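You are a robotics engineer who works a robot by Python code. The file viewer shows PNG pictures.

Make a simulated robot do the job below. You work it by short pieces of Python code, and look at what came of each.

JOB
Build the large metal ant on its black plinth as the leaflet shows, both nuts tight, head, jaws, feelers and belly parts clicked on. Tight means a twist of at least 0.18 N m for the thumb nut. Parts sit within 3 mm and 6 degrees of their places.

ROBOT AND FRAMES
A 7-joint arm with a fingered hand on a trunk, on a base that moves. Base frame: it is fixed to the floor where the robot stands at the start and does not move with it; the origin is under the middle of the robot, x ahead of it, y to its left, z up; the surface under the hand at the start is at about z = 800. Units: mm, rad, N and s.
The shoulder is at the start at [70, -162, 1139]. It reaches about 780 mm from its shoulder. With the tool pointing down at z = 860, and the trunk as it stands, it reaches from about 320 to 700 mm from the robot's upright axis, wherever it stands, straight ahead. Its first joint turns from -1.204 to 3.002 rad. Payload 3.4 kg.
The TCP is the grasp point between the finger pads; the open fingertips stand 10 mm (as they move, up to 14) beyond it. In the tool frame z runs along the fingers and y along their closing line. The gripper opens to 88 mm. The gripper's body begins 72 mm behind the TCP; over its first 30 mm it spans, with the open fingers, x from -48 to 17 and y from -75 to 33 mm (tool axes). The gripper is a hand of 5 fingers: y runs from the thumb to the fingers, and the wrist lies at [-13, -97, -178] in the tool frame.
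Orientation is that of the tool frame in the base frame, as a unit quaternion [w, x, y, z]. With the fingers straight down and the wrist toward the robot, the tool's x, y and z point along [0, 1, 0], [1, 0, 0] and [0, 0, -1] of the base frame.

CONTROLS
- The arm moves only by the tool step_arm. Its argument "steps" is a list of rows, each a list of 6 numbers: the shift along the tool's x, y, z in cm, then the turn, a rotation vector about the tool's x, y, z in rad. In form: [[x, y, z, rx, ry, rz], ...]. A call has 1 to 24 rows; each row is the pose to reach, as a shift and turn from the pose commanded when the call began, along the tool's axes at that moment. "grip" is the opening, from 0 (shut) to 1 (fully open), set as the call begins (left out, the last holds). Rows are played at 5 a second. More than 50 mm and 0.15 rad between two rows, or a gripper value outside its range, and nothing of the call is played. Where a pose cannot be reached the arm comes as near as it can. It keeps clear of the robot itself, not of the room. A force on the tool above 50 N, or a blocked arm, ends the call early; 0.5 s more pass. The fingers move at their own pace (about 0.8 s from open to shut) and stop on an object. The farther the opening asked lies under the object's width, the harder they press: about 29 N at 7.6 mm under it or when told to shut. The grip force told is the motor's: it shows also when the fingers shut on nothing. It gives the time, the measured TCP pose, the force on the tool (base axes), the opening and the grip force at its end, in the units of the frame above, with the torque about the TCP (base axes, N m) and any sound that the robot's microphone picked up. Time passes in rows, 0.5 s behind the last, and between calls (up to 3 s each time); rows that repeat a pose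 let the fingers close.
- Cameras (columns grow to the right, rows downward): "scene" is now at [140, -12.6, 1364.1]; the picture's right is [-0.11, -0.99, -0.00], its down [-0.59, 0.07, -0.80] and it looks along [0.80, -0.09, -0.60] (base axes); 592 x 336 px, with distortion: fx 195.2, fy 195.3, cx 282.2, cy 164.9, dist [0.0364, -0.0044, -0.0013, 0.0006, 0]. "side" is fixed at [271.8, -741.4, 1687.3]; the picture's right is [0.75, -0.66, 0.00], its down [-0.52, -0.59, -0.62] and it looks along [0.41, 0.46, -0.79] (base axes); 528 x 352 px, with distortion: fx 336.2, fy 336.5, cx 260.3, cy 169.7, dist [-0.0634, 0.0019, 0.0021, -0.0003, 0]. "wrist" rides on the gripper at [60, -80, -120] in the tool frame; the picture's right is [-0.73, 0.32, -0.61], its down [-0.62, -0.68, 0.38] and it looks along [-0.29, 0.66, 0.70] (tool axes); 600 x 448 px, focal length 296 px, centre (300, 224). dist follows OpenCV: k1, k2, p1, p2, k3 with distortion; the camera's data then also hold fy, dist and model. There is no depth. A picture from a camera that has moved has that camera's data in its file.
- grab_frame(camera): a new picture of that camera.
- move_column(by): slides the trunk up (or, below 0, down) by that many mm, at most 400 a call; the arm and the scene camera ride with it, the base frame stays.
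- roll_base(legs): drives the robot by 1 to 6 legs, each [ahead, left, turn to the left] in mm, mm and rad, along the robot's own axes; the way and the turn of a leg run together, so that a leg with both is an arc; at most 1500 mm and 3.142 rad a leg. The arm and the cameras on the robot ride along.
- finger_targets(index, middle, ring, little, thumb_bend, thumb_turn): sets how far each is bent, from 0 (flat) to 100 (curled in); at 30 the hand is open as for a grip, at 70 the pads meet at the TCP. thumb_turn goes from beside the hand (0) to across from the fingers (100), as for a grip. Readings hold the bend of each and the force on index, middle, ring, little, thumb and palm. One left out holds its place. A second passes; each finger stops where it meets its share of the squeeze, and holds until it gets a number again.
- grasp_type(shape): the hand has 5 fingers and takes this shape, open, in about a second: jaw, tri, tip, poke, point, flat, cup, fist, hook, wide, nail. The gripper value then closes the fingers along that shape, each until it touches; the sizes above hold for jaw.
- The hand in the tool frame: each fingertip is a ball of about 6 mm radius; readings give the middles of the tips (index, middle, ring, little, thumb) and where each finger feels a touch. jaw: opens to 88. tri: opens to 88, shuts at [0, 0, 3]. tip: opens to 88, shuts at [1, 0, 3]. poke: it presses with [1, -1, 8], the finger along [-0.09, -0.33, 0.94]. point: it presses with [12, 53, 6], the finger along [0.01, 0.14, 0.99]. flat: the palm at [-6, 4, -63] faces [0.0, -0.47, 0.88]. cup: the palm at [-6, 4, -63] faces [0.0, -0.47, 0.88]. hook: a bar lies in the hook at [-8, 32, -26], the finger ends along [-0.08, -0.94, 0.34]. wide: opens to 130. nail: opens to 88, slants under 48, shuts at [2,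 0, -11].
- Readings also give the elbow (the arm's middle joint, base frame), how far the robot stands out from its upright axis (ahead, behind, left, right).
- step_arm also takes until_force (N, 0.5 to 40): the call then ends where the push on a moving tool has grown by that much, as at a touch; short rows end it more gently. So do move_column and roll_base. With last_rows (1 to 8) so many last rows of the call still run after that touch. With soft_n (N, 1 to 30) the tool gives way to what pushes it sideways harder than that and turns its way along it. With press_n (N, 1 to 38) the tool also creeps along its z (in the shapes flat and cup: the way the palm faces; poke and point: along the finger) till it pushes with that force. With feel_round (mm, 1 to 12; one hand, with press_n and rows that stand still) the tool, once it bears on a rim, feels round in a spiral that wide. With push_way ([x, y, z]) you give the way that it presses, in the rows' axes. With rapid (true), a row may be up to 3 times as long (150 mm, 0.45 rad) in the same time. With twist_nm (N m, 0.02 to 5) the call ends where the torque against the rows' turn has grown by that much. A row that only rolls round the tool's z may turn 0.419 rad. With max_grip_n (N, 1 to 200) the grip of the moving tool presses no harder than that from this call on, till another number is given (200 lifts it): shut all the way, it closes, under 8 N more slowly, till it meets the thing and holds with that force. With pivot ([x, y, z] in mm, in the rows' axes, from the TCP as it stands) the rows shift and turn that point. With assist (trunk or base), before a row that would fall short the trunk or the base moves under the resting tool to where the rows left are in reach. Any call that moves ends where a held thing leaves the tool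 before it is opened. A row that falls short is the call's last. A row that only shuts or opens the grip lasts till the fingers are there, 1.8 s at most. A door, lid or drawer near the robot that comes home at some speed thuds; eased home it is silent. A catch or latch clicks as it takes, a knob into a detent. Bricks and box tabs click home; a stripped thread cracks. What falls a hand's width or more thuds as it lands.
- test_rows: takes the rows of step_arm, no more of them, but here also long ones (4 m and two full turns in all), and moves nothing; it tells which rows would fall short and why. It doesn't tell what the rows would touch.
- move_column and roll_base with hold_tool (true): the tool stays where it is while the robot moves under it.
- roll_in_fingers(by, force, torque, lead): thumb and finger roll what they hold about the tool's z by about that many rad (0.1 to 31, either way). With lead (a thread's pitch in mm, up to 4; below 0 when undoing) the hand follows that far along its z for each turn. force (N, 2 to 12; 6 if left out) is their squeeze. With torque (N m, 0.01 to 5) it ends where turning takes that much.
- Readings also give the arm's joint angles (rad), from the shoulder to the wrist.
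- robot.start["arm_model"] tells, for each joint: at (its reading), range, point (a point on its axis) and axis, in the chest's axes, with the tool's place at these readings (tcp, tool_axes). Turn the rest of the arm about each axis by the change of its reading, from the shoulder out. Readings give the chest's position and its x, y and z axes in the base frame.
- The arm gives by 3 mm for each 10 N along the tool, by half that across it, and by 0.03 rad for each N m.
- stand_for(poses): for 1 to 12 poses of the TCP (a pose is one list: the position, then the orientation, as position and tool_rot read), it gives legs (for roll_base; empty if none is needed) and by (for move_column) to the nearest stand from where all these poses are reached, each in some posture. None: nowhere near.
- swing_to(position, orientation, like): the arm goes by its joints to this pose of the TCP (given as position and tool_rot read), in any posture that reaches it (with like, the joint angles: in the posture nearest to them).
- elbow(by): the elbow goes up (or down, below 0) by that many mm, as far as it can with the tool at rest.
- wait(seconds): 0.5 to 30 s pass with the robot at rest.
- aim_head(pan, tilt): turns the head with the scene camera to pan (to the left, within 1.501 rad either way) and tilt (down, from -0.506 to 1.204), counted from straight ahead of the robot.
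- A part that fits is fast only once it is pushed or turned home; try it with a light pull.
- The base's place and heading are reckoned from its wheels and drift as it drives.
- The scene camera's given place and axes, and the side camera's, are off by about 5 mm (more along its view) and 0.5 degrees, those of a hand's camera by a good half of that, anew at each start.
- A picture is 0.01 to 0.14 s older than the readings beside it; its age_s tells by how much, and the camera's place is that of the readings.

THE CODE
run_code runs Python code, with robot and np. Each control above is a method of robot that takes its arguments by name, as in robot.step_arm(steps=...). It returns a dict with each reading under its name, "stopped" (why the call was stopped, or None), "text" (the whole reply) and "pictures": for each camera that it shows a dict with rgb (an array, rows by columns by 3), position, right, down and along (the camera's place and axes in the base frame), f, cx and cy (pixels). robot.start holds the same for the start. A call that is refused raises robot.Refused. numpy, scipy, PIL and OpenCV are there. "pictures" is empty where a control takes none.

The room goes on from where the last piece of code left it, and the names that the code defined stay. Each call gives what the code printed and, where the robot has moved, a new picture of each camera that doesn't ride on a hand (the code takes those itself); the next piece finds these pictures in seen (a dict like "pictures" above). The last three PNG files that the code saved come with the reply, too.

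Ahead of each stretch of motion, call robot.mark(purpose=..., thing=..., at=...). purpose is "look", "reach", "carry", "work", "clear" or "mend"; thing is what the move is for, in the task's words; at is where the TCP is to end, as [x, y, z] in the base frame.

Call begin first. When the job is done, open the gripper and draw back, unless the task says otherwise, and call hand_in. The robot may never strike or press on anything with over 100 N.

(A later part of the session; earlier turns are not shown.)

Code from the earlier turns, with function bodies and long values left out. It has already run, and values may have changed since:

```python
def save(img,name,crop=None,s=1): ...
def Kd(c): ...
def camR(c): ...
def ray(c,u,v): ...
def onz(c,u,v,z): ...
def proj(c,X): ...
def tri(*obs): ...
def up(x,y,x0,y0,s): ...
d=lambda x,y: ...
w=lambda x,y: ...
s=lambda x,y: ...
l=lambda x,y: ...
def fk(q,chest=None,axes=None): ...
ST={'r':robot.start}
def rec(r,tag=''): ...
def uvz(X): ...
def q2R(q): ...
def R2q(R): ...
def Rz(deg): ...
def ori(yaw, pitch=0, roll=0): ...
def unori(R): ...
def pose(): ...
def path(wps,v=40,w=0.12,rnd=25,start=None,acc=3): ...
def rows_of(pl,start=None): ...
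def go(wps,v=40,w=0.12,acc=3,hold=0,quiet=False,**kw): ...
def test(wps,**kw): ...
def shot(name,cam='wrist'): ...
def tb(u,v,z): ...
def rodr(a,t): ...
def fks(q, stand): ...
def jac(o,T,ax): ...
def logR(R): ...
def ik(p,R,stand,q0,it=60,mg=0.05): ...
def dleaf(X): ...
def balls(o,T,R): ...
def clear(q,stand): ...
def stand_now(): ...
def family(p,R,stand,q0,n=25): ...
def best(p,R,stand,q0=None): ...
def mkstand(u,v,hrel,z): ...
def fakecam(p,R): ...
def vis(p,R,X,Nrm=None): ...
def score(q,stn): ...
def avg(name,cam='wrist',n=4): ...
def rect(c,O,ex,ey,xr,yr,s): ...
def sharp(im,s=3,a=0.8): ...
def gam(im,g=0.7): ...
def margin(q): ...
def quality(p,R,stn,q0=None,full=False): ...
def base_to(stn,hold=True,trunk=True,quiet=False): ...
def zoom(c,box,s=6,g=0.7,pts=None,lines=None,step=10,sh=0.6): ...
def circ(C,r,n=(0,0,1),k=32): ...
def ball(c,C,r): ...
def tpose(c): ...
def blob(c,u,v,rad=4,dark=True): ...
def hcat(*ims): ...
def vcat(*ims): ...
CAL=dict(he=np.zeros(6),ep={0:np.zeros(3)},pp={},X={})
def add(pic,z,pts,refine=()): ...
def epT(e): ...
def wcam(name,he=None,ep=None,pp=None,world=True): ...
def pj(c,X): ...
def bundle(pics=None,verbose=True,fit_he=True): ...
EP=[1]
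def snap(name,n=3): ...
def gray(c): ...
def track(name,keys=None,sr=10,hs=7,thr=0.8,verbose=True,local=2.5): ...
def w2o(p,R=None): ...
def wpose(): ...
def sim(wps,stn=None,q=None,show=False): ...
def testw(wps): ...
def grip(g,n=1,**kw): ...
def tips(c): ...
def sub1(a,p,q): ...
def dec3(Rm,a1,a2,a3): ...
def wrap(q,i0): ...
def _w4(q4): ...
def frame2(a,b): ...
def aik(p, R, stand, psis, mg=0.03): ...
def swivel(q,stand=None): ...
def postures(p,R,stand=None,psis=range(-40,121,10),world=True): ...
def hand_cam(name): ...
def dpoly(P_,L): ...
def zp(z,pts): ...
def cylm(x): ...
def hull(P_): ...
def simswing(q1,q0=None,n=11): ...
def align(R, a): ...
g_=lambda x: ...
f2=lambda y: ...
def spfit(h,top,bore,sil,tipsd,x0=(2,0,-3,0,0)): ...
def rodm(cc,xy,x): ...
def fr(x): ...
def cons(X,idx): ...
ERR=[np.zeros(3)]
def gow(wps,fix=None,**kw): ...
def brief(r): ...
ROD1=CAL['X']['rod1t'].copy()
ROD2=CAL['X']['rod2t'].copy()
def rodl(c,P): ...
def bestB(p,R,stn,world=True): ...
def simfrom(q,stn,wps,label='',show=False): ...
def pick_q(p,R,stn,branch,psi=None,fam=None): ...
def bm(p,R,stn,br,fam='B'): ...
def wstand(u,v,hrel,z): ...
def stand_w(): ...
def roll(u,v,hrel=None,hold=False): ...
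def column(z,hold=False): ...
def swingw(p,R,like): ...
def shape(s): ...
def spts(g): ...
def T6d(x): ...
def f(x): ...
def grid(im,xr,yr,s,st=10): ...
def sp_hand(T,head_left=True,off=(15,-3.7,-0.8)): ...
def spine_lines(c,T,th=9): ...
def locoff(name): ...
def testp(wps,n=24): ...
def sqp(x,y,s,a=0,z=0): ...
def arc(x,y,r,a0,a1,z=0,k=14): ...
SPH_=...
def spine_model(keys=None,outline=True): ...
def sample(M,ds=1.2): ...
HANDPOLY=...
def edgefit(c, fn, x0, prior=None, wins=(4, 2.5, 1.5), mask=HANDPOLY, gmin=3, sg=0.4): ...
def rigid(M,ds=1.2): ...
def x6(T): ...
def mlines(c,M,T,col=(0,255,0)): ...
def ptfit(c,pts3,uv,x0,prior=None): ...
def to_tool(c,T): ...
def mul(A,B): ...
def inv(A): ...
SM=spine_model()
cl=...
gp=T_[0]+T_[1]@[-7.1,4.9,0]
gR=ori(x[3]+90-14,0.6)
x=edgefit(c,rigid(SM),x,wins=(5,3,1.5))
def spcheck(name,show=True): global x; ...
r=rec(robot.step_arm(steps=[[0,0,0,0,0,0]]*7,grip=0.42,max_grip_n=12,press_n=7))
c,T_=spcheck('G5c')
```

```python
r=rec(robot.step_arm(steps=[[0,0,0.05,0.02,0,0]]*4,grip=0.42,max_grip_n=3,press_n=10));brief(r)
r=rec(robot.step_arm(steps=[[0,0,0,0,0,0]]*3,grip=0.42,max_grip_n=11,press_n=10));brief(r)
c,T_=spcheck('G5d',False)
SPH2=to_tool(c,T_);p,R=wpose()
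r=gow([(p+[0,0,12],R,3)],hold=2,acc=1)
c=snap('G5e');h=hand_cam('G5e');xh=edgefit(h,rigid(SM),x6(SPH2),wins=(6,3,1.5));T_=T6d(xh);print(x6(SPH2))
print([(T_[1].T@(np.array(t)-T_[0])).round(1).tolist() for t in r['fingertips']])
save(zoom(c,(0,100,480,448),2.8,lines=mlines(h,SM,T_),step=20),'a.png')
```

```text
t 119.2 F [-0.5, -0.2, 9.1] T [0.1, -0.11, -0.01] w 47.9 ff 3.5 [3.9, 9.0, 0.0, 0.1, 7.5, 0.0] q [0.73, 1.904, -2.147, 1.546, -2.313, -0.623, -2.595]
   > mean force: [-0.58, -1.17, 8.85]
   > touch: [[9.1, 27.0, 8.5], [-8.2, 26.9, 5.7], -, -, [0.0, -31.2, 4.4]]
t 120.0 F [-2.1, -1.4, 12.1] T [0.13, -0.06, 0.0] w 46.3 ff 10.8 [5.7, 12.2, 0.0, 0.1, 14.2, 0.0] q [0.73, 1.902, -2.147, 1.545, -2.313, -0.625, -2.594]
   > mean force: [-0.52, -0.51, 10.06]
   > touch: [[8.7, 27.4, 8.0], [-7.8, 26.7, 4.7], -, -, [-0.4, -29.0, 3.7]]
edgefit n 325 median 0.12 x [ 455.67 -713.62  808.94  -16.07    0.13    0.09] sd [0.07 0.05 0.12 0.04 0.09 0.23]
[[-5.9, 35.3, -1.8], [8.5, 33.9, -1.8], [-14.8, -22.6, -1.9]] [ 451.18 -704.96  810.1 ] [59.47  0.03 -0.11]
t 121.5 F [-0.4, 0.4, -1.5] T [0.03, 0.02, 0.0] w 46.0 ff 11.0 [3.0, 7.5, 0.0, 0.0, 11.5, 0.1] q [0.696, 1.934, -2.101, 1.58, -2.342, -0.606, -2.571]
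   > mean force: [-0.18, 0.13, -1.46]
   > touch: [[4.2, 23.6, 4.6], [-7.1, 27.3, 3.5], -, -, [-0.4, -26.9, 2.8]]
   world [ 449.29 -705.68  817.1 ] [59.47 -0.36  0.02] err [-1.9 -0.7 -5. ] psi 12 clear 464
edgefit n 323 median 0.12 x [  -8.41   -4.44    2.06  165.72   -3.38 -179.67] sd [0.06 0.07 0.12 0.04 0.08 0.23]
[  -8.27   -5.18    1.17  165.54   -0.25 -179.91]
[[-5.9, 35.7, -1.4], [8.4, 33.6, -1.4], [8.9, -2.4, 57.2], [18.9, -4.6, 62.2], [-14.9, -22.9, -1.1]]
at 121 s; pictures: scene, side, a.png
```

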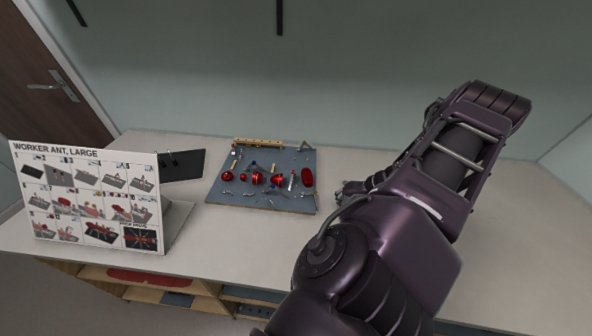

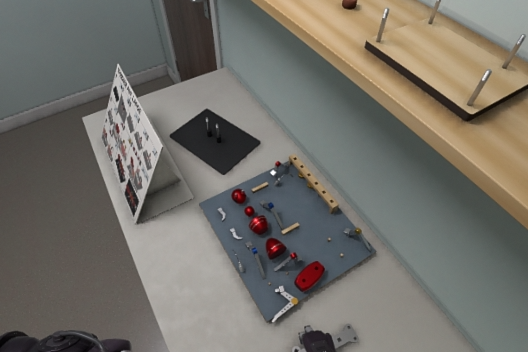

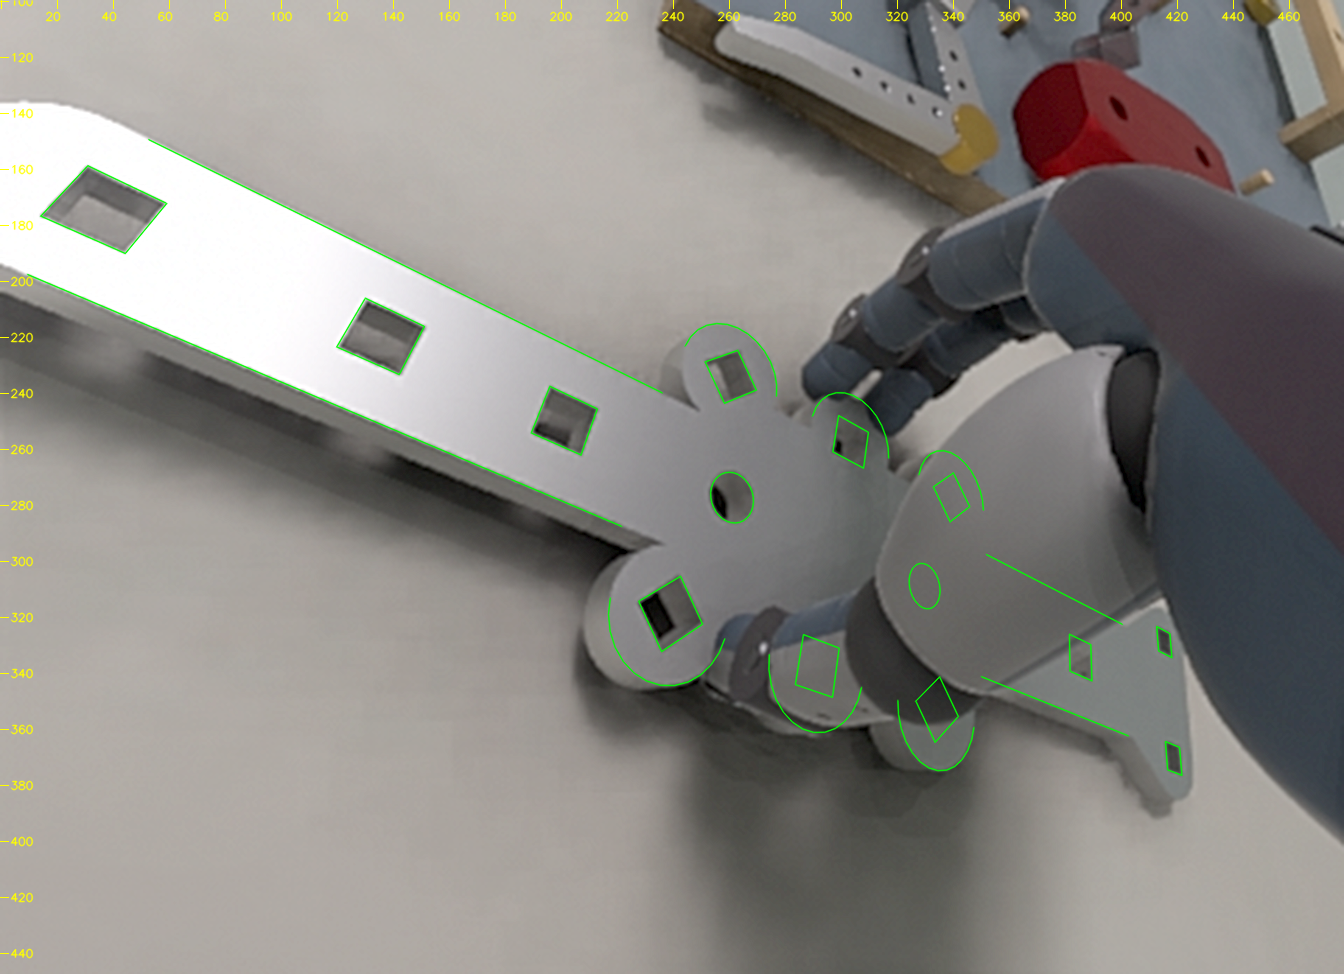

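```python
def inhand(name,show=False):
    global xh
    c=snap(name);h=hand_cam(name);xh=edgefit(h,rigid(SM),xh,wins=(8,4,1.5));T_=T6d(xh)
    print([(T_[1].T@(np.array(t)-T_[0])).round(1).tolist() for i,t in enumerate(ST['r']['fingertips']) if i in (0,1,4)])
    if show: save(zoom(c,(0,100,480,448),2.8,lines=mlines(h,SM,T_),step=20),'a.png')
    return T_
p,R=wpose()
r=gow([(p+[0,0,18],R,5)],hold=1,acc=2)
T_=inhand('G5f')
r=rec(robot.wait(seconds=2));brief(r)
T_=inhand('G5g',True)
```

```text
t 122.9 F [-0.1, 0.1, -1.5] T [0.0, 0.01, -0.01] w 45.2 ff 11.3 [3.5, 7.3, 0.2, 0.1, 11.8, 0.0] q [0.644, 1.983, -2.033, 1.614, -2.384, -0.606, -2.527]
   > touch: [[5.4, 23.9, 2.7], [-7.4, 26.7, 4.4], -, -, [-2.0, -26.8, 1.3]]
   world [ 449.6  -707.08  834.6 ] [59.61 -0.36  0.02] err [ 0.3 -1.4 -0.5] psi 13 clear 464
edgefit n 297 median 0.16 x [  -9.05   -4.72    2.13  164.7    -6.49 -179.31] sd [0.06 0.08 0.13 0.05 0.08 0.23]
[[-7.6, 34.7, -2.7], [8.5, 33.9, -1.1], [-13.8, -23.0, -1.3]]
t 124.9 F [-0.1, 0.6, -2.4] T [0.02, 0.03, 0.01] w 45.5 ff 10.7 [3.7, 7.7, 0.0, 0.1, 11.7, 0.0] q [0.644, 1.983, -2.033, 1.614, -2.384, -0.606, -2.527]
   > mean force: [0.16, 0.08, -1.62]
   > touch: [[5.3, 23.2, 3.9], [-6.8, 27.9, 3.6], -, -, [-0.1, -27.4, 2.9]]
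edgefit n 299 median 0.16 x [  -8.12   -4.88    2.21  165.57   -5.6  -179.35] sd [0.06 0.09 0.13 0.05 0.08 0.23]
[[-7.2, 34.5, -2.4], [7.8, 34.0, -0.3], [-14.0, -23.0, -2.5]]
at 125 s; pictures: scene, side, a.png
```

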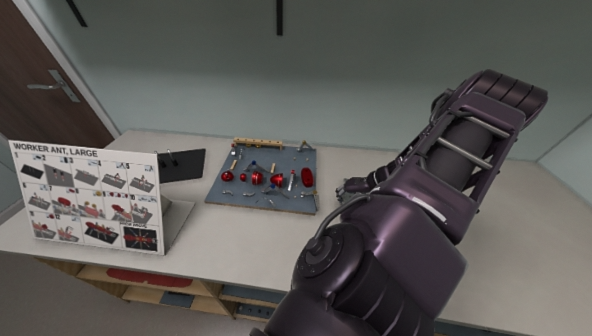

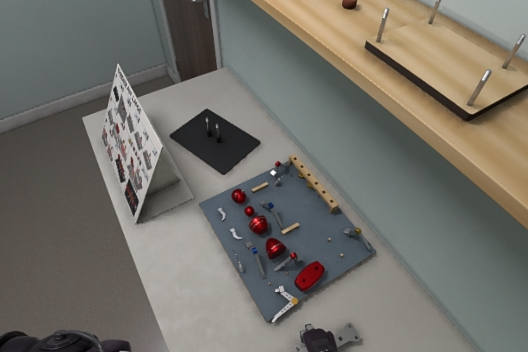

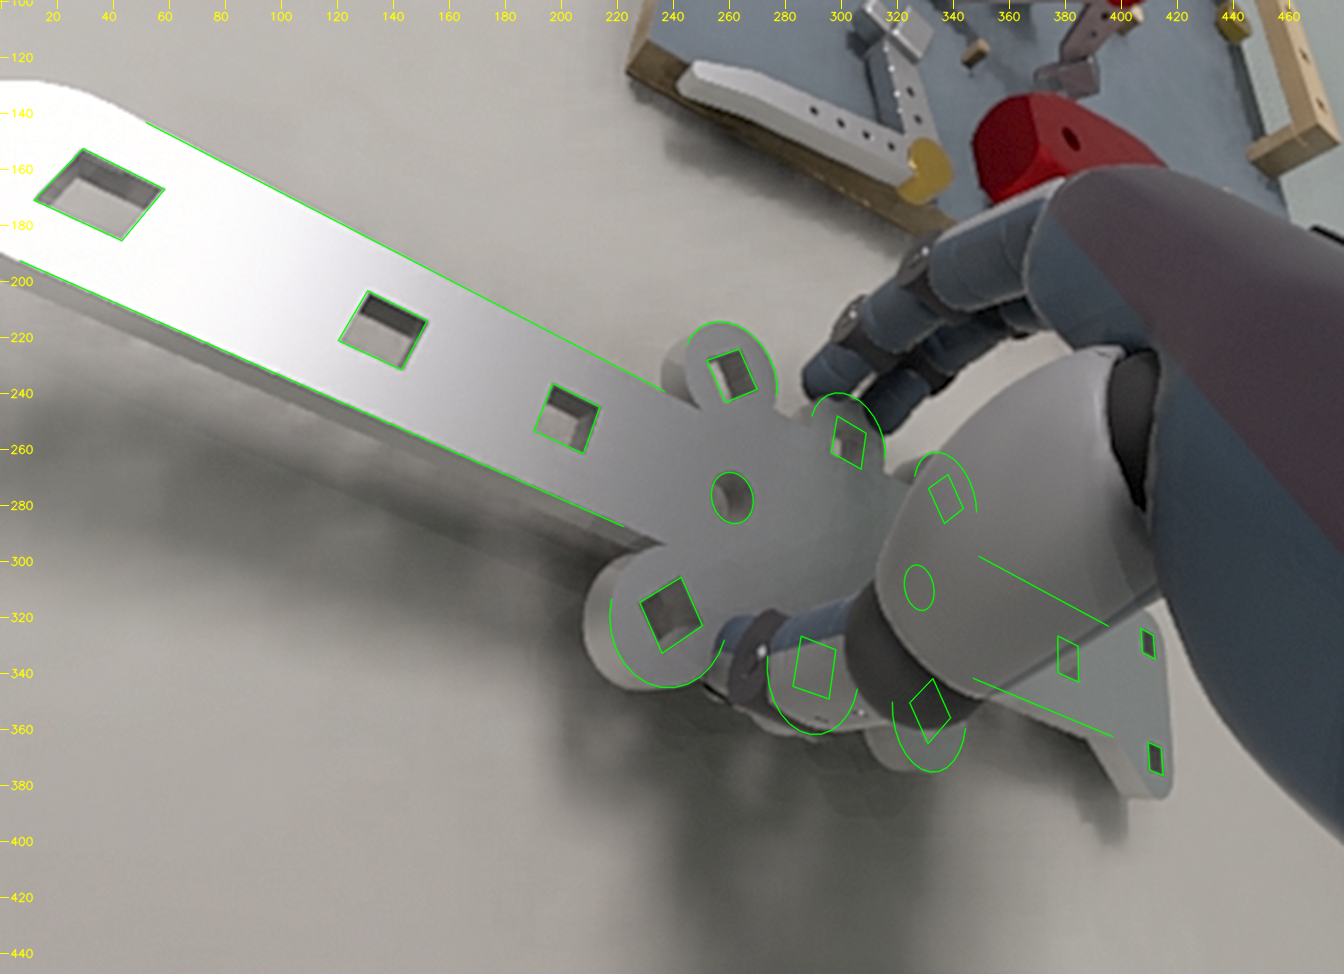

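```python
SPH2=T_
ANT=(np.r_[((ROD1+ROD2)/2)[:2],849.],Rz(np.degrees(np.arctan2(*(ROD2-ROD1)[1::-1]))));print(ANT[0],x6(ANT))
hp,hR=mul(ANT,inv(SPH2));print(hp,uvz(hp),unori(hR))
for vv in (-50,0,50):
    stn=wstand(20,vv,65,1228);print(vv)
    for dz in (70,12):
        for ps,q in aik(*w2o(hp+[0,0,dz],hR),stn,range(10,81,10)):
            if q[5]>0 and q[2]<-0.6: print('   ',dz,ps,q,round(clear(q,stn)))
```

```text
[696.75  -1.38 849.  ] [696.75  -1.38 849.   -81.47   0.     0.  ]
[702.42   6.38 850.48] [689.02 136.68 850.48] [-5.83  0.76 -5.58]
-50
    70 60 [ 1.81  1.25 -2.38  1.49 -2.23  0.99 -1.5 ] 60
    70 70 [ 1.49  1.31 -1.94  1.49 -2.3   1.09 -1.6 ] 56
    70 80 [ 1.06  1.32 -1.39  1.49 -2.38  1.18 -1.69] 48
    12 50 [ 1.62  1.15 -2.41  1.37 -2.26  0.84 -1.35] 37
    12 60 [ 1.41  1.21 -2.07  1.37 -2.33  0.93 -1.46] 32
    12 70 [ 1.13  1.24 -1.66  1.37 -2.4   1.02 -1.56] 25
    12 80 [ 0.82  1.23 -1.23  1.37 -2.47  1.09 -1.66] 14
0
    70 70 [ 1.48  1.46 -1.94  1.6  -2.35  1.06 -1.62] 55
    70 80 [ 0.52  1.44 -0.85  1.6  -2.41  1.16 -1.73] 45
    12 50 [ 1.71  1.28 -2.5   1.48 -2.36  0.82 -1.34] 38
    12 60 [ 1.38  1.36 -2.04  1.48 -2.4   0.91 -1.46] 32
    12 70 [ 0.85  1.37 -1.39  1.48 -2.45  1.   -1.57] 24
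    12 80 [ 0.42  1.32 -0.83  1.48 -2.51  1.07 -1.69] 11
50
    70 70 [ 1.7   1.6  -2.16  1.67 -2.38  1.02 -1.66] 52
    12 60 [ 1.15  1.49 -1.82  1.55 -2.46  0.87 -1.49] 29
at 125 s; pictures: none, as the robot has not moved
```

```python
robot.mark(purpose="carry",thing="spine plate",at=hp.tolist())
r=column(1228)
p,R=wpose()
wps=[(tb(600,-590,915),ori(52,0.5,-3)),(tb(640,-480,928),ori(15,0.8,-5.6)),(tb(689,-298,928),hR)]
q=sim(wps,show=True);print(swivel(q));testp(wps)
T_=inhand('G5h')
```

```text
t 126.1 F [0.1, 0.6, -1.2] T [0.04, 0.0, 0.02] w 45.5 ff 10.7 [3.7, 7.7, 0.0, 0.1, 11.7, 0.0] q [0.644, 1.986, -2.033, 1.618, -2.386, -0.604, -2.527]
   > touch: [[4.9, 24.1, 4.1], [-7.3, 26.4, 3.3], -, -, [0.1, -26.5, 2.8]]
   world [ 449.19 -705.98  885.1 ] [59.61 -0.36  0.02] chest 1228.6
True [ 0.63  1.98 -2.    1.6  -2.38 -0.59 -2.49] 479
True [ 0.63  2.02 -1.92  1.66 -2.35 -0.49 -2.45] 479
True [ 0.66  2.05 -1.85  1.73 -2.29 -0.33 -2.44] 479
True [ 0.77  2.06 -1.83  1.79 -2.2  -0.13 -2.46] 476
True [ 1.03  2.08 -1.87  1.85 -2.16  0.13 -2.49] 455
True [ 1.3   2.08 -1.94  1.89 -2.25  0.39 -2.4 ] 423
True [ 1.43  2.05 -1.97  1.92 -2.36  0.58 -2.23] 393
True [ 1.51  1.97 -2.    1.93 -2.43  0.74 -2.08] 359
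True [ 1.56  1.86 -2.02  1.9  -2.45  0.86 -1.94] 321
True [ 1.59  1.73 -2.04  1.84 -2.44  0.95 -1.82] 281
True [ 1.61  1.59 -2.05  1.76 -2.41  1.02 -1.71] 244
True [ 1.61  1.44 -2.05  1.65 -2.35  1.07 -1.63] 210
True [ 1.6   1.34 -2.05  1.54 -2.3   1.09 -1.59] 188
True [ 1.59  1.3  -2.05  1.5  -2.28  1.1  -1.58] 181
sim ok True clear min 181 end 181 margin 0.32 elbow z max 1319 q end [ 1.59  1.3  -2.05  1.5  -2.28  1.1  -1.58] rows 14
68.83857999097407
every row is in reach
edgefit n 315 median 0.15 x [  -8.09   -4.82    2.29  165.6    -5.64 -179.31] sd [0.06 0.08 0.14 0.05 0.08 0.23]
[[-7.2, 34.4, -2.3], [7.8, 34.0, -0.3], [-14.0, -23.1, -2.4]]
at 126 s; pictures: scene, side
```

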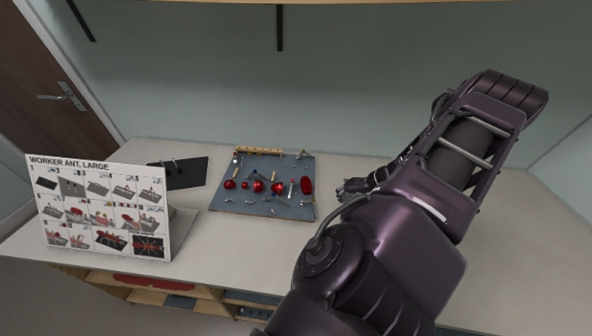

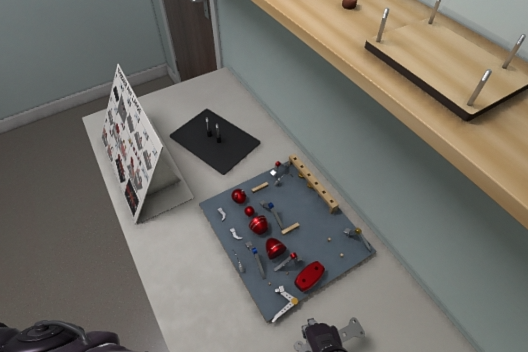

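```python
r=gow(wps,v=24,w=0.075,acc=4)
T_=inhand('G5i',True)
stn=wstand(20,-55,65,1228);stn[2]=stand_now()[2]
print([round(clear(np.array(r['joint angles']),stand_now()*(1-f)+stn*f)) for f in np.linspace(0,1,8)])
```

```text
t 131.6 F [0.1, 0.4, -1.3] T [0.02, -0.03, 0.01] w 45.5 ff 11.3 [4.0, 8.4, 0.1, 0.0, 12.6, 0.0] q [1.515, 1.316, -1.946, 1.545, -2.314, 1.14, -1.576]
   > touch: [[4.8, 22.9, 3.1], [-7.0, 26.2, 3.0], -, -, [-1.4, -28.2, 2.8]]
   world [ 621.84 -420.04  927.6 ] [-5.72  0.81 -5.8 ] err [ 0.16  0.7  -0.4 ] psi 71 clear 177
edgefit n 302 median 0.14 x [  -8.67   -5.16    2.41  165.77   -6.95 -178.24] sd [0.06 0.08 0.14 0.05 0.08 0.23]
[[-7.2, 34.7, -3.0], [7.2, 34.4, -0.7], [-14.3, -22.7, -2.3]]
[177, 129, 96, 65, 54, 53, 53, 53]
at 132 s; pictures: scene, side, a.png
```

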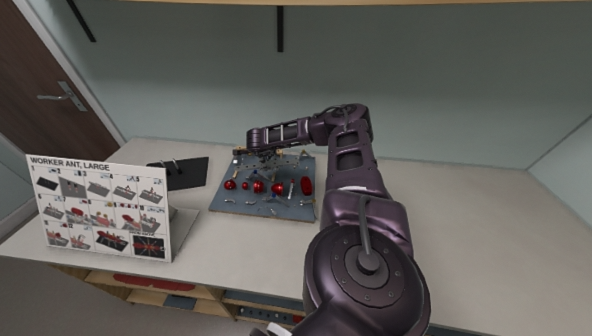

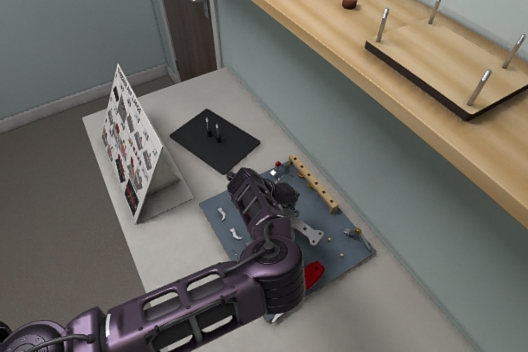

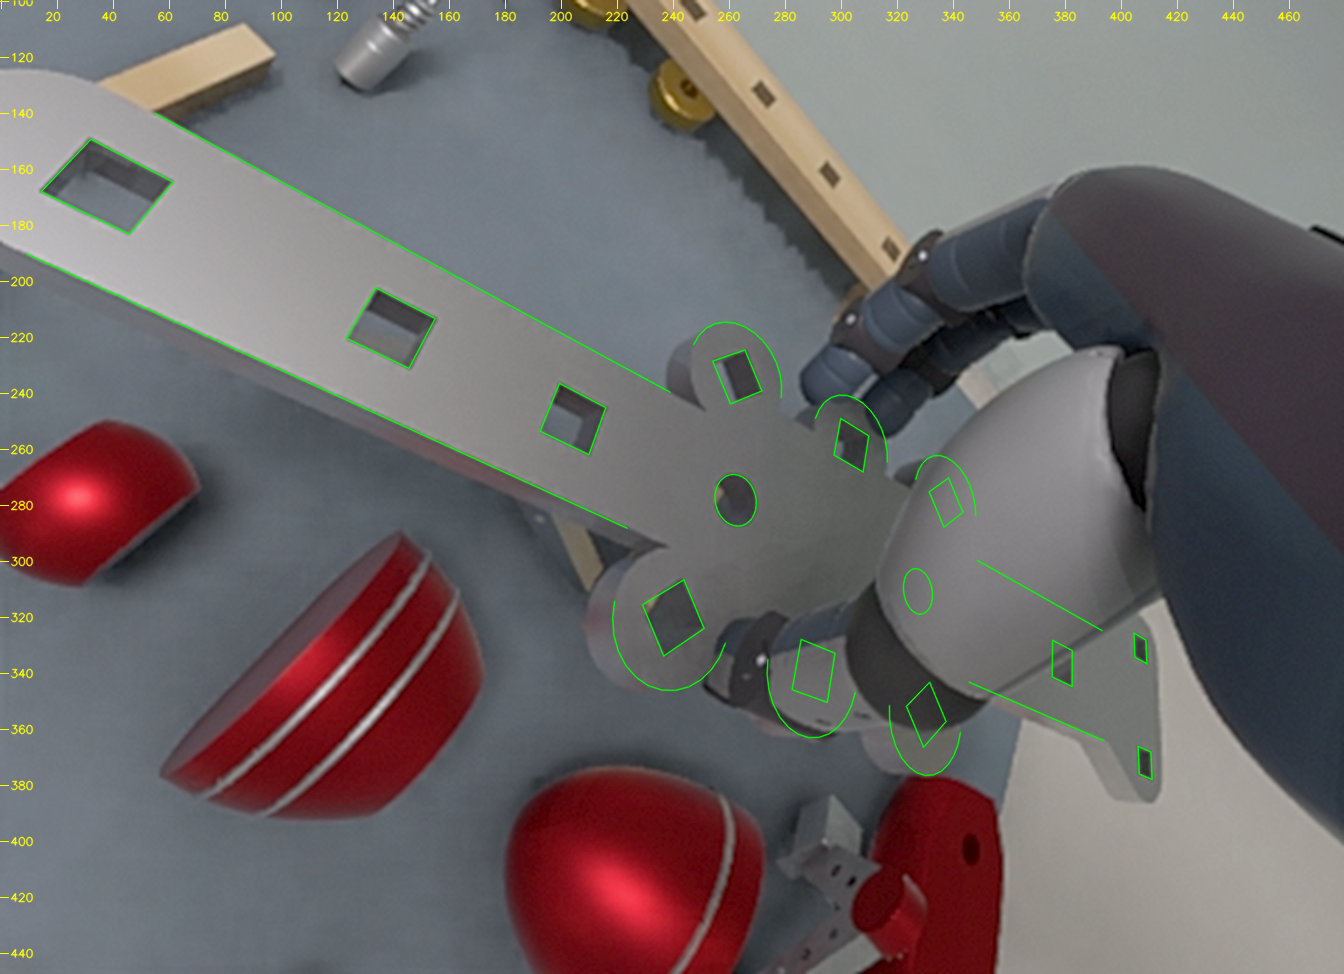

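```python
r=roll(20,-58)
T_=inhand('P10')
c=wcam('P10')
def plinth_model(L=136,Wd=94,r=8):
    P_=np.vstack([arc(L-r,Wd-r,r,0,90,k=6),arc(-L+r,Wd-r,r,90,180,k=6),arc(-L+r,-Wd+r,r,180,270,k=6),arc(L-r,-Wd+r,r,270,360,k=6)]);return [np.vstack([P_,P_[:1]])]
PL=(np.r_[ANT[0][:2],811.],ANT[1])
L=mlines(c,plinth_model(),PL)+[rodl(c,ROD1),rodl(c,ROD2)]+[pj(c,circ(np.r_[k[:2],zz],8.72)) for k in (ROD1,ROD2) for zz in (811,841)]
save(zoom(c,(0,0,600,448),2.4,lines=L,step=20,g=0.55),'a.png')
```

```text
t 134.3 F [0.5, -0.1, -2.0] T [0.03, -0.03, 0.04] w 45.5 ff 10.7 [3.9, 8.2, 0.0, 0.0, 12.6, 0.0] q [1.515, 1.316, -1.946, 1.545, -2.313, 1.14, -1.578]
   > touch: [[5.2, 22.9, 3.4], [-7.0, 25.7, 3.2], -, -, [-1.0, -28.1, 3.2]]
stand uv [  21.4   -58.85 1230.7 ] hrel 63.75589182911423 elbow [477.2, -201.1, 1214.7]
   world [700.52 -16.54 927.2 ] [691.41 113.81 927.2 ] [-6.37  0.75 -5.72] stand [  22.42  -67.85   64.33 1230.7 ]
edgefit n 309 median 0.11 x [  -8.63   -5.22    2.4   165.88   -7.06 -178.04] sd [0.06 0.08 0.12 0.05 0.08 0.22]
[[-7.2, 34.7, -3.2], [7.2, 34.5, -0.8], [-14.2, -22.7, -2.2]]
at 134 s; pictures: scene, side, a.png
```

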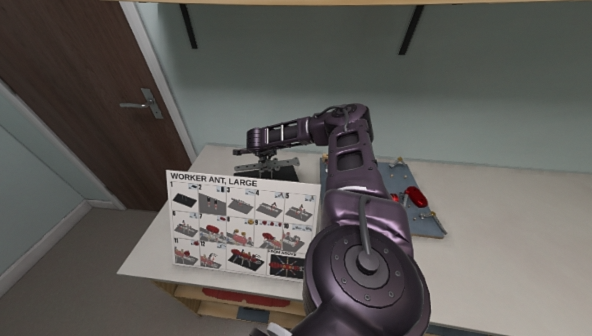

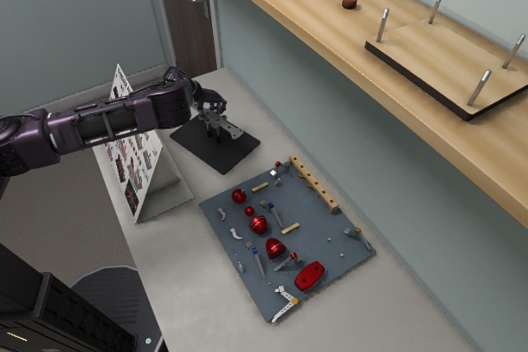

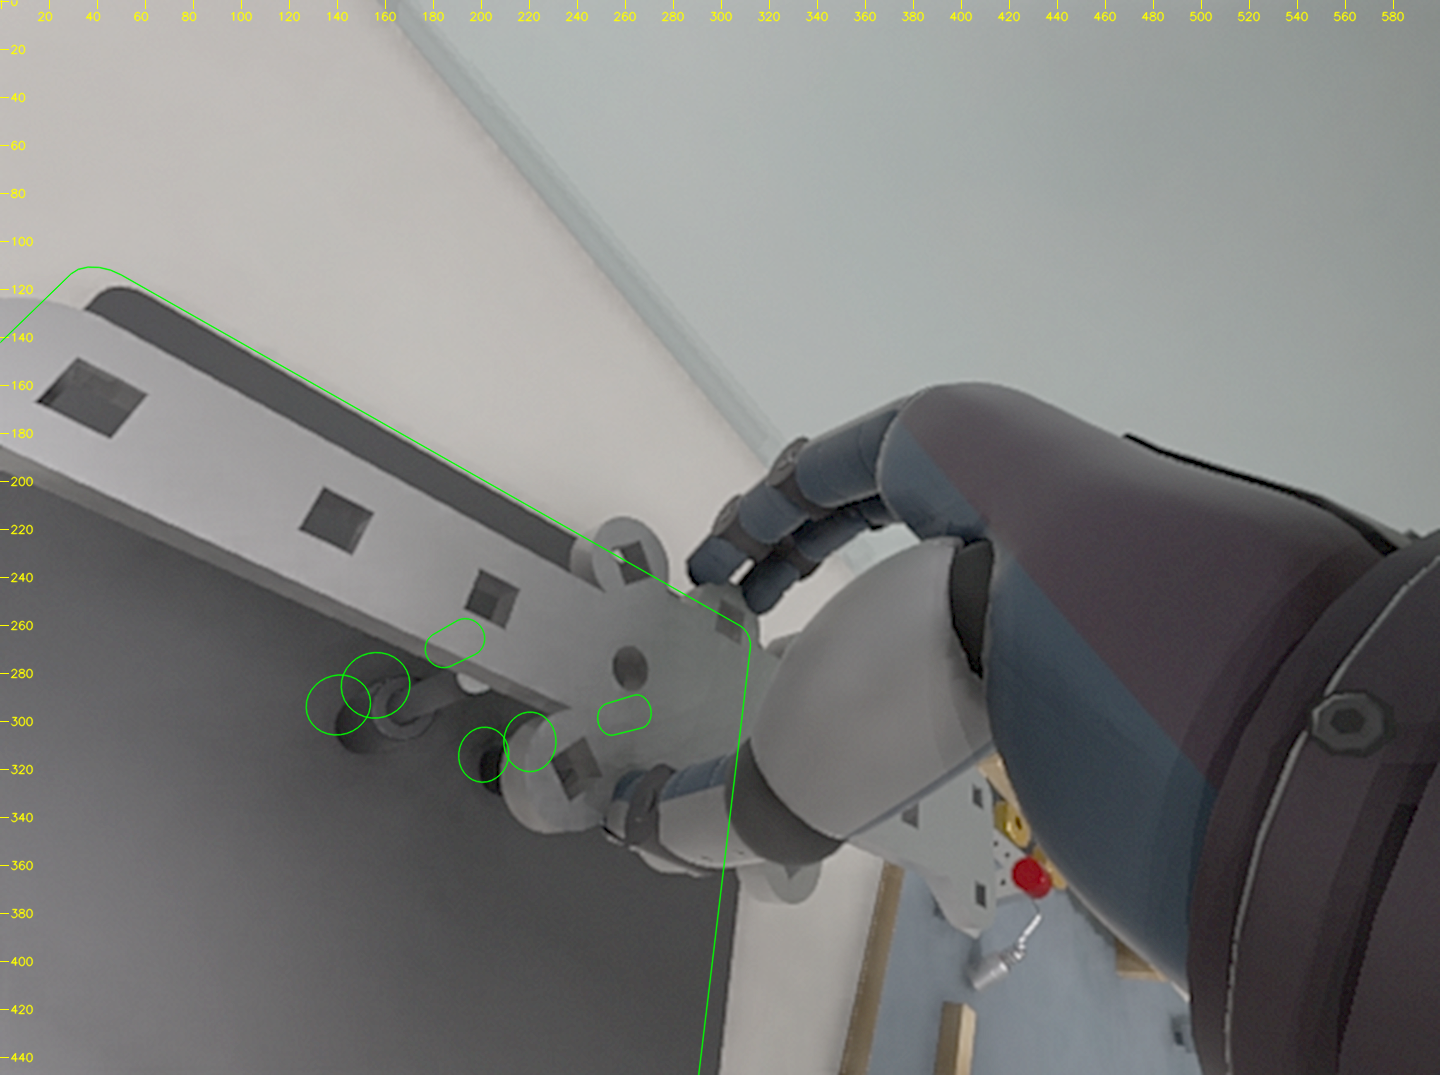

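```python
lib=r'''
def cylsil(cam,C,a,r,l,top=True,bottom=True,sides=True,full_top=True):
    # cylinder from C along a (unit) for l; 'top' is the end C
    C=np.array(C,float);a=np.array(a,float);w=cam-C;w=w-a*(w@a);d=np.linalg.norm(w);e1=w/d;e2=np.cross(a,e1);t0=np.arccos(min(r/d,1));M=[]
    ring=lambda P,t:P+r*(np.cos(t)[:,None]*e1+np.sin(t)[:,None]*e2)
    if top: M.append(ring(C,np.linspace(0,2*np.pi,33) if full_top else np.linspace(t0,2*np.pi-t0,17)))
    if bottom: M.append(ring(C+a*l,np.linspace(-t0,t0,17)))
    if sides:
        for s in (1,-1): p=ring(C,np.array([s*t0]))[0];M.append(np.array([p,p+a*l]))
    return M
DN=np.array([0,0,-1.])
def base_model(cam,dims=None,spacers=(1,1),rods=(1,1)):
    # ant frame: origin on the spine's top face (38 above the plinth top)
    L,Wd,r,ox,oy=PD if dims is None else dims
    M=[m+[ox,oy,-38] for m in plinth_model(L,Wd,r)]
    for x,s_,r_ in zip((-24,24),spacers,rods):
        if r_: M+=cylsil(cam,[x,0,45.5],DN,4.16,11.8,full_top=False)
        if s_: M+=cylsil(cam,[x,0,-8],DN,8.72,30,top=False)+[circ([x,0,-8],8.72)]
    return M
def camin(c,T): return T[1].T@(c['position']-T[0])
'''
open('lib19.py','w').write(lib); exec(lib)
PD=[136,94,8,0,0];outs=[]
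for nm,spc in (('P1',(0,0)),('P5',(1,0)),('P6',(1,0)),('P9',(1,1))):
    c=wcam(nm);ci=camin(c,ANT);x0=np.r_[x6(ANT),136,94,8]
    rest=sample(base_model(ci,PD,spc)[1:],0.7)
    def fn(x):
        Lp=plinth_model(*x[6:9])[0]+[0,0,-38];P_=[];T_=[]
        for a,b in zip(Lp[:-1],Lp[1:]):
            n=40 if np.linalg.norm(b-a)>50 else 2
            for t in (np.arange(n)+.5)/n: P_.append(a+(b-a)*t);T_.append((b-a)/np.linalg.norm(b-a))
        t,Rm=T6d(x);return np.r_[P_,rest[0]]@Rm.T+t,np.r_[T_,rest[1]]@Rm.T
    pr=lambda x:np.r_[(x[:6]-x0[:6])/[2,2,2,.5,.3,.3],(x[6:]-x0[6:])/3]
    x_=edgefit(c,fn,x0,pr,wins=(6,3,1.5),gmin=2);outs.append(zoom(c,(0,0,400,448),1.7,lines=mlines(c,base_model(ci,[*x_[6:],0,0],spc),T6d(x_)),step=40,g=.55))
save(vcat(hcat(*outs[:2]),hcat(*outs[2:])),'a.png')
```

```text
edgefit n 197 median 0.14 x [697.2   -1.13 848.12 -81.41   0.08  -0.2  139.03  96.47   8.39] sd [0.22 0.17 0.48 0.08 0.21 0.08 0.68 0.23 0.65]
edgefit n 355 median 0.17 x [697.67  -0.91 846.86 -81.51  -0.1   -0.16 139.9   96.62   8.24] sd [0.19 0.09 0.39 0.07 0.09 0.08 0.29 0.19 0.64]
edgefit n 350 median 0.16 x [697.91  -1.1  847.27 -81.31  -0.05  -0.07 139.58  96.92   7.13] sd [0.19 0.07 0.41 0.11 0.05 0.09 0.26 0.2  1.27]
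Traceback (most recent call last):
  File "code89", line 35, in <module>
    x_=edgefit(c,fn,x0,pr,wins=(6,3,1.5),gmin=2);outs.append(zoom(c,(0,0,400,448),1.7,lines=mlines(c,base_model(ci,[*x_[6:],0,0],spc),T6d(x_)),step=40,g=.55))
ValueError: operands could not be broadcast together with shapes (1432,2) (672,2)
at 134 s; pictures: none, as the robot has not moved
```

```python
PD=[139.7,96.7,8.2,0,0];ANT=(np.array([697.6,-1.0,847.5]),Rz(-81.42))
def spine_mask(c,T,grow=3):
    polys=[]
    for P_ in ([[122,24],[122,-24],[105,-24],[96,-13],[-133,-12],[-133,12],[96,13],[105,24]][:0] or [[[122,24],[122,-24],[96,-24],[96,24]],[[96,13],[96,-13],[-133,-12],[-133,12]],np.vstack([circ([x,y,0],10.5)[:,:2] for x in (-30,30) for y in (-22,22)])]):
        P_=np.array(P_,float);Q=np.r_[np.c_[P_,np.zeros(len(P_))],np.c_[P_,np.full(len(P_),-8)]]@T[1].T+T[0]
        hh=hull(pj(c,Q));m=hh.mean(0);polys.append(hh+(hh-m)/np.linalg.norm(hh-m,axis=1)[:,None]*grow)
    return polys
c=wcam('P10');h=hand_cam('P10')
x0=ptfit(c,[(-24,0,-8)],zp((0,0,2.4),[(401,706)]),x6(ANT),lambda x:(x[2:]-x6(ANT)[2:])/.01)
def antfit(c,x0,masks,wins=(5,2.5,1.5),**kw):
    ci=camin(c,T6d(x0));M=base_model(ci,**kw)
    return edgefit(c,rigid(M,0.8),x0,lambda x:(x-np.r_[x0[:2],847.5,x0[3],0,0])/[5,5,1.2,1,.2,.2],wins=wins,mask=masks,gmin=2),M
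xa,M=antfit(c,x0,[HANDPOLY]+spine_mask(h,T_))
save(zoom(c,(0,100,400,448),3.3,lines=mlines(c,M,T6d(xa)),step=20,g=0.5),'a.png')
```

```text
ptfit [695.39 -10.39 847.5  -81.42   0.    -0.  ] rms 4.823324033076557e-12
edgefit n 432 median 0.08 x [696.53 -11.46 845.48 -81.53   0.05  -0.13] sd [0.12 0.1  0.17 0.07 0.07 0.08]
at 134 s; pictures: a.png
```

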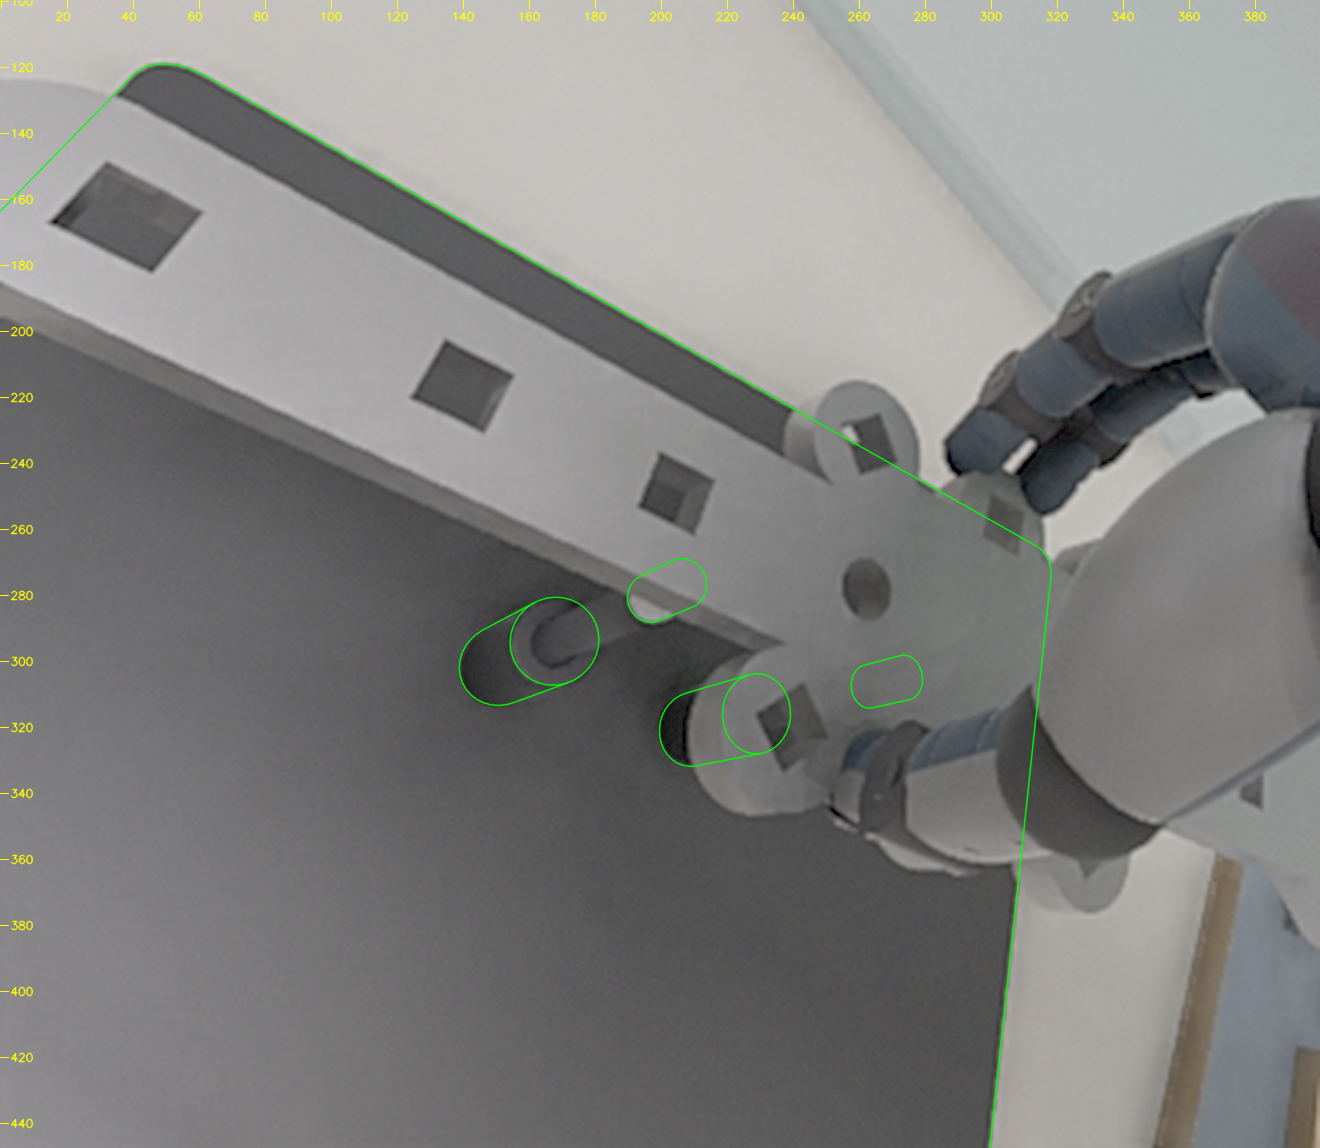

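```python
lib=r'''
def reloc(xa):
    # change this epoch's correction so that the fitted ant frame lands on ANT
    e=CAL['ep'][EP[0]];Re,te=epT(e);po=Re.T@(np.array(xa[:3])-te);a=e[2]+np.radians(x6(ANT)[3]-xa[3])
    R2,t2=epT([0,0,a]);d=ANT[0]-(R2@po+t2);CAL['ep'][EP[0]]=np.array([d[0],d[1],a]);print('epoch',EP[0],d[:2],np.degrees(a).round(2))
    return np.r_[ANT[0][:2],xa[2],x6(ANT)[3],xa[4:6]]
def rel(A,B): return x6(mul(inv(A),B))
I3=np.eye(3)
'''
open('lib20.py','w').write(lib); exec(lib)
xa=reloc(xa)
def spine_target(z): return mul(mul(T6d(np.r_[xa[:4],0,0]),(np.array([0,0,z]),I3)),inv(T_))
hp,hR=spine_target(57);print(hp,unori(hR))
r=gow([(hp+[0,0,8],hR,6),(hp,hR,3)])
T_=inhand('P11');c=wcam('P11');h=hand_cam('P11')
xa,M=antfit(c,xa,[HANDPOLY]+spine_mask(h,T_))
print('spine in ant',rel(T6d(xa),mul((c['tp'],c['tR']),T_)))
save(zoom(c,(0,100,400,448),3.3,lines=mlines(c,M,T6d(xa)),step=20,g=0.5),'a.png')
```

```text
epoch 4 [2.11 7.73] 0.68
[703.64   7.34 903.74] [-5.43 -0.18 -7.33]
t 136.3 F [-0.6, -0.1, -1.9] T [0.01, 0.0, -0.02] w 45.3 ff 10.7 [2.8, 8.4, 0.0, 0.0, 12.4, 0.1] q [1.457, 1.232, -1.957, 1.452, -2.299, 1.1, -1.566]
   > touch: [[4.9, 23.0, 4.1], [-6.7, 27.4, 3.4], -, -, [0.8, -27.7, 2.9]]
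   world [703.11   9.76 902.4 ] [-5.64  0.16 -7.21] err [-0.49  2.42 -1.34] psi 68 clear 48
edgefit n 320 median 0.11 x [  -8.43   -4.93    2.44  165.7    -7.   -178.16] sd [0.06 0.08 0.12 0.05 0.08 0.22]
[[-7.6, 35.1, -4.2], [8.2, 34.3, -0.2], [-14.2, -23.0, -2.2]]
edgefit n 400 median 0.05 x [696.84   0.42 844.95 -81.37   0.01  -0.06] sd [0.13 0.12 0.15 0.07 0.07 0.1 ]
spine in ant [-1.11  0.63 56.08 -0.08 -0.04  0.27]
at 136 s; pictures: scene, side, a.png
```

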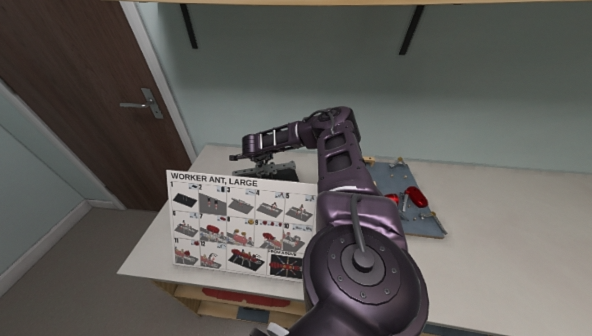

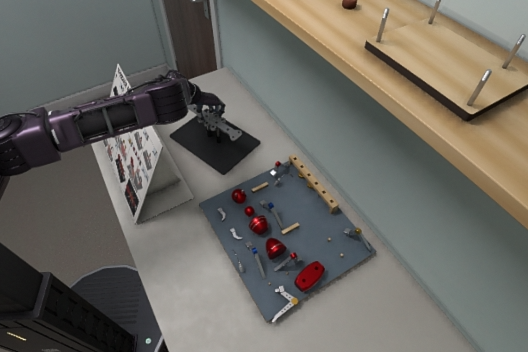

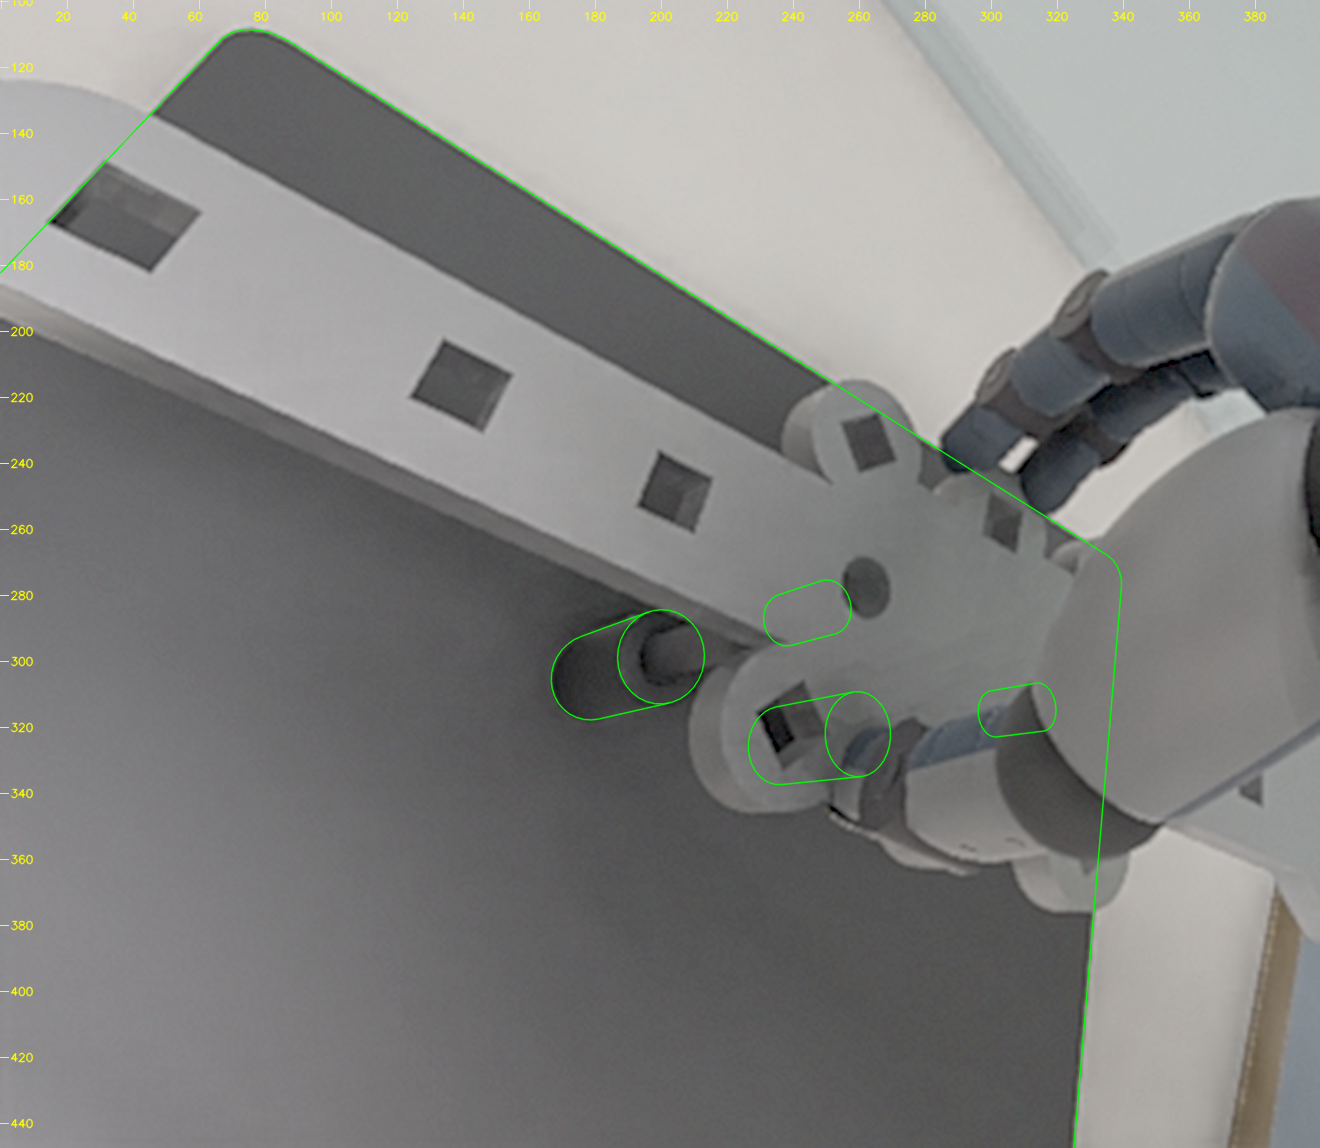

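```python
lib=r'''
def steps_w(ds,**kw):
    # ds: list of world shifts (from the pose now), one per row; orientation kept
    p,R=wpose();r=rec(robot.step_arm(steps=[[float(a) for a in np.r_[R.T@np.array(d_,float)/10,0,0,0]] for d_ in ds],**kw));brief(r)
    if r['stopped']: ERR[0]=np.zeros(3)
    p1,R1=wpose();print('   moved',p1-p,'world',p1,unori(R1),'clear',round(clear(np.array(r['joint angles']),stand_now())));return r
def down(dxy,zs,**kw): return steps_w([ANT[1]@np.r_[dxy,-z] for z in zs],**kw)
'''
open('lib21.py','w').write(lib); exec(lib)
r=down([1.1,-0.6],[0.3,1,2,3.5,5,7,9,12,15],until_force=3.5)
T_=inhand('P12');c=wcam('P12');h=hand_cam('P12')
xa,M=antfit(c,xa,[HANDPOLY]+spine_mask(h,T_))
print('spine in ant',rel(T6d(xa),mul((c['tp'],c['tR']),T_)))
save(zoom(c,(150,180,400,400),5,lines=mlines(c,M,T6d(xa)),step=20,g=0.6),'a.png')
```

```text
t 139.2 F [-1.2, 0.4, 0.2] T [0.01, 0.0, 0.06] w 43.7 ff 10.7 [4.2, 6.0, 0.0, 0.0, 12.0, 0.1] q [1.422, 1.216, -1.962, 1.429, -2.311, 1.066, -1.541]
   > touch: [[4.9, 24.0, 5.1], [-5.1, 27.9, 8.9], -, -, [-0.5, -25.3, 3.1]]
   > stopped in row 9: the force on the tool changed by as much as was asked; the commanded pose now lies on the row's line, as far along as the tool got
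   moved [ -0.98  -1.61 -12.5 ] world [702.13   8.14 889.9 ] [-5.57  0.07 -7.31] clear 42
edgefit n 104 median 0.47 x [  -8.76   -4.75    0.52  165.09   -8.56 -182.79] sd [0.15 0.25 0.36 0.14 0.19 0.43]
[[-5.8, 34.9, -1.0], [7.2, 31.6, 0.5], [-13.3, -22.1, -5.3]]
edgefit n 418 median 0.05 x [696.7   -0.71 846.2  -81.41  -0.    -0.05] sd [0.16 0.14 0.13 0.07 0.07 0.09]
spine in ant [-0.61 -0.09 44.29  0.59  1.48 -4.54]
at 139 s; pictures: scene, side, a.png
```

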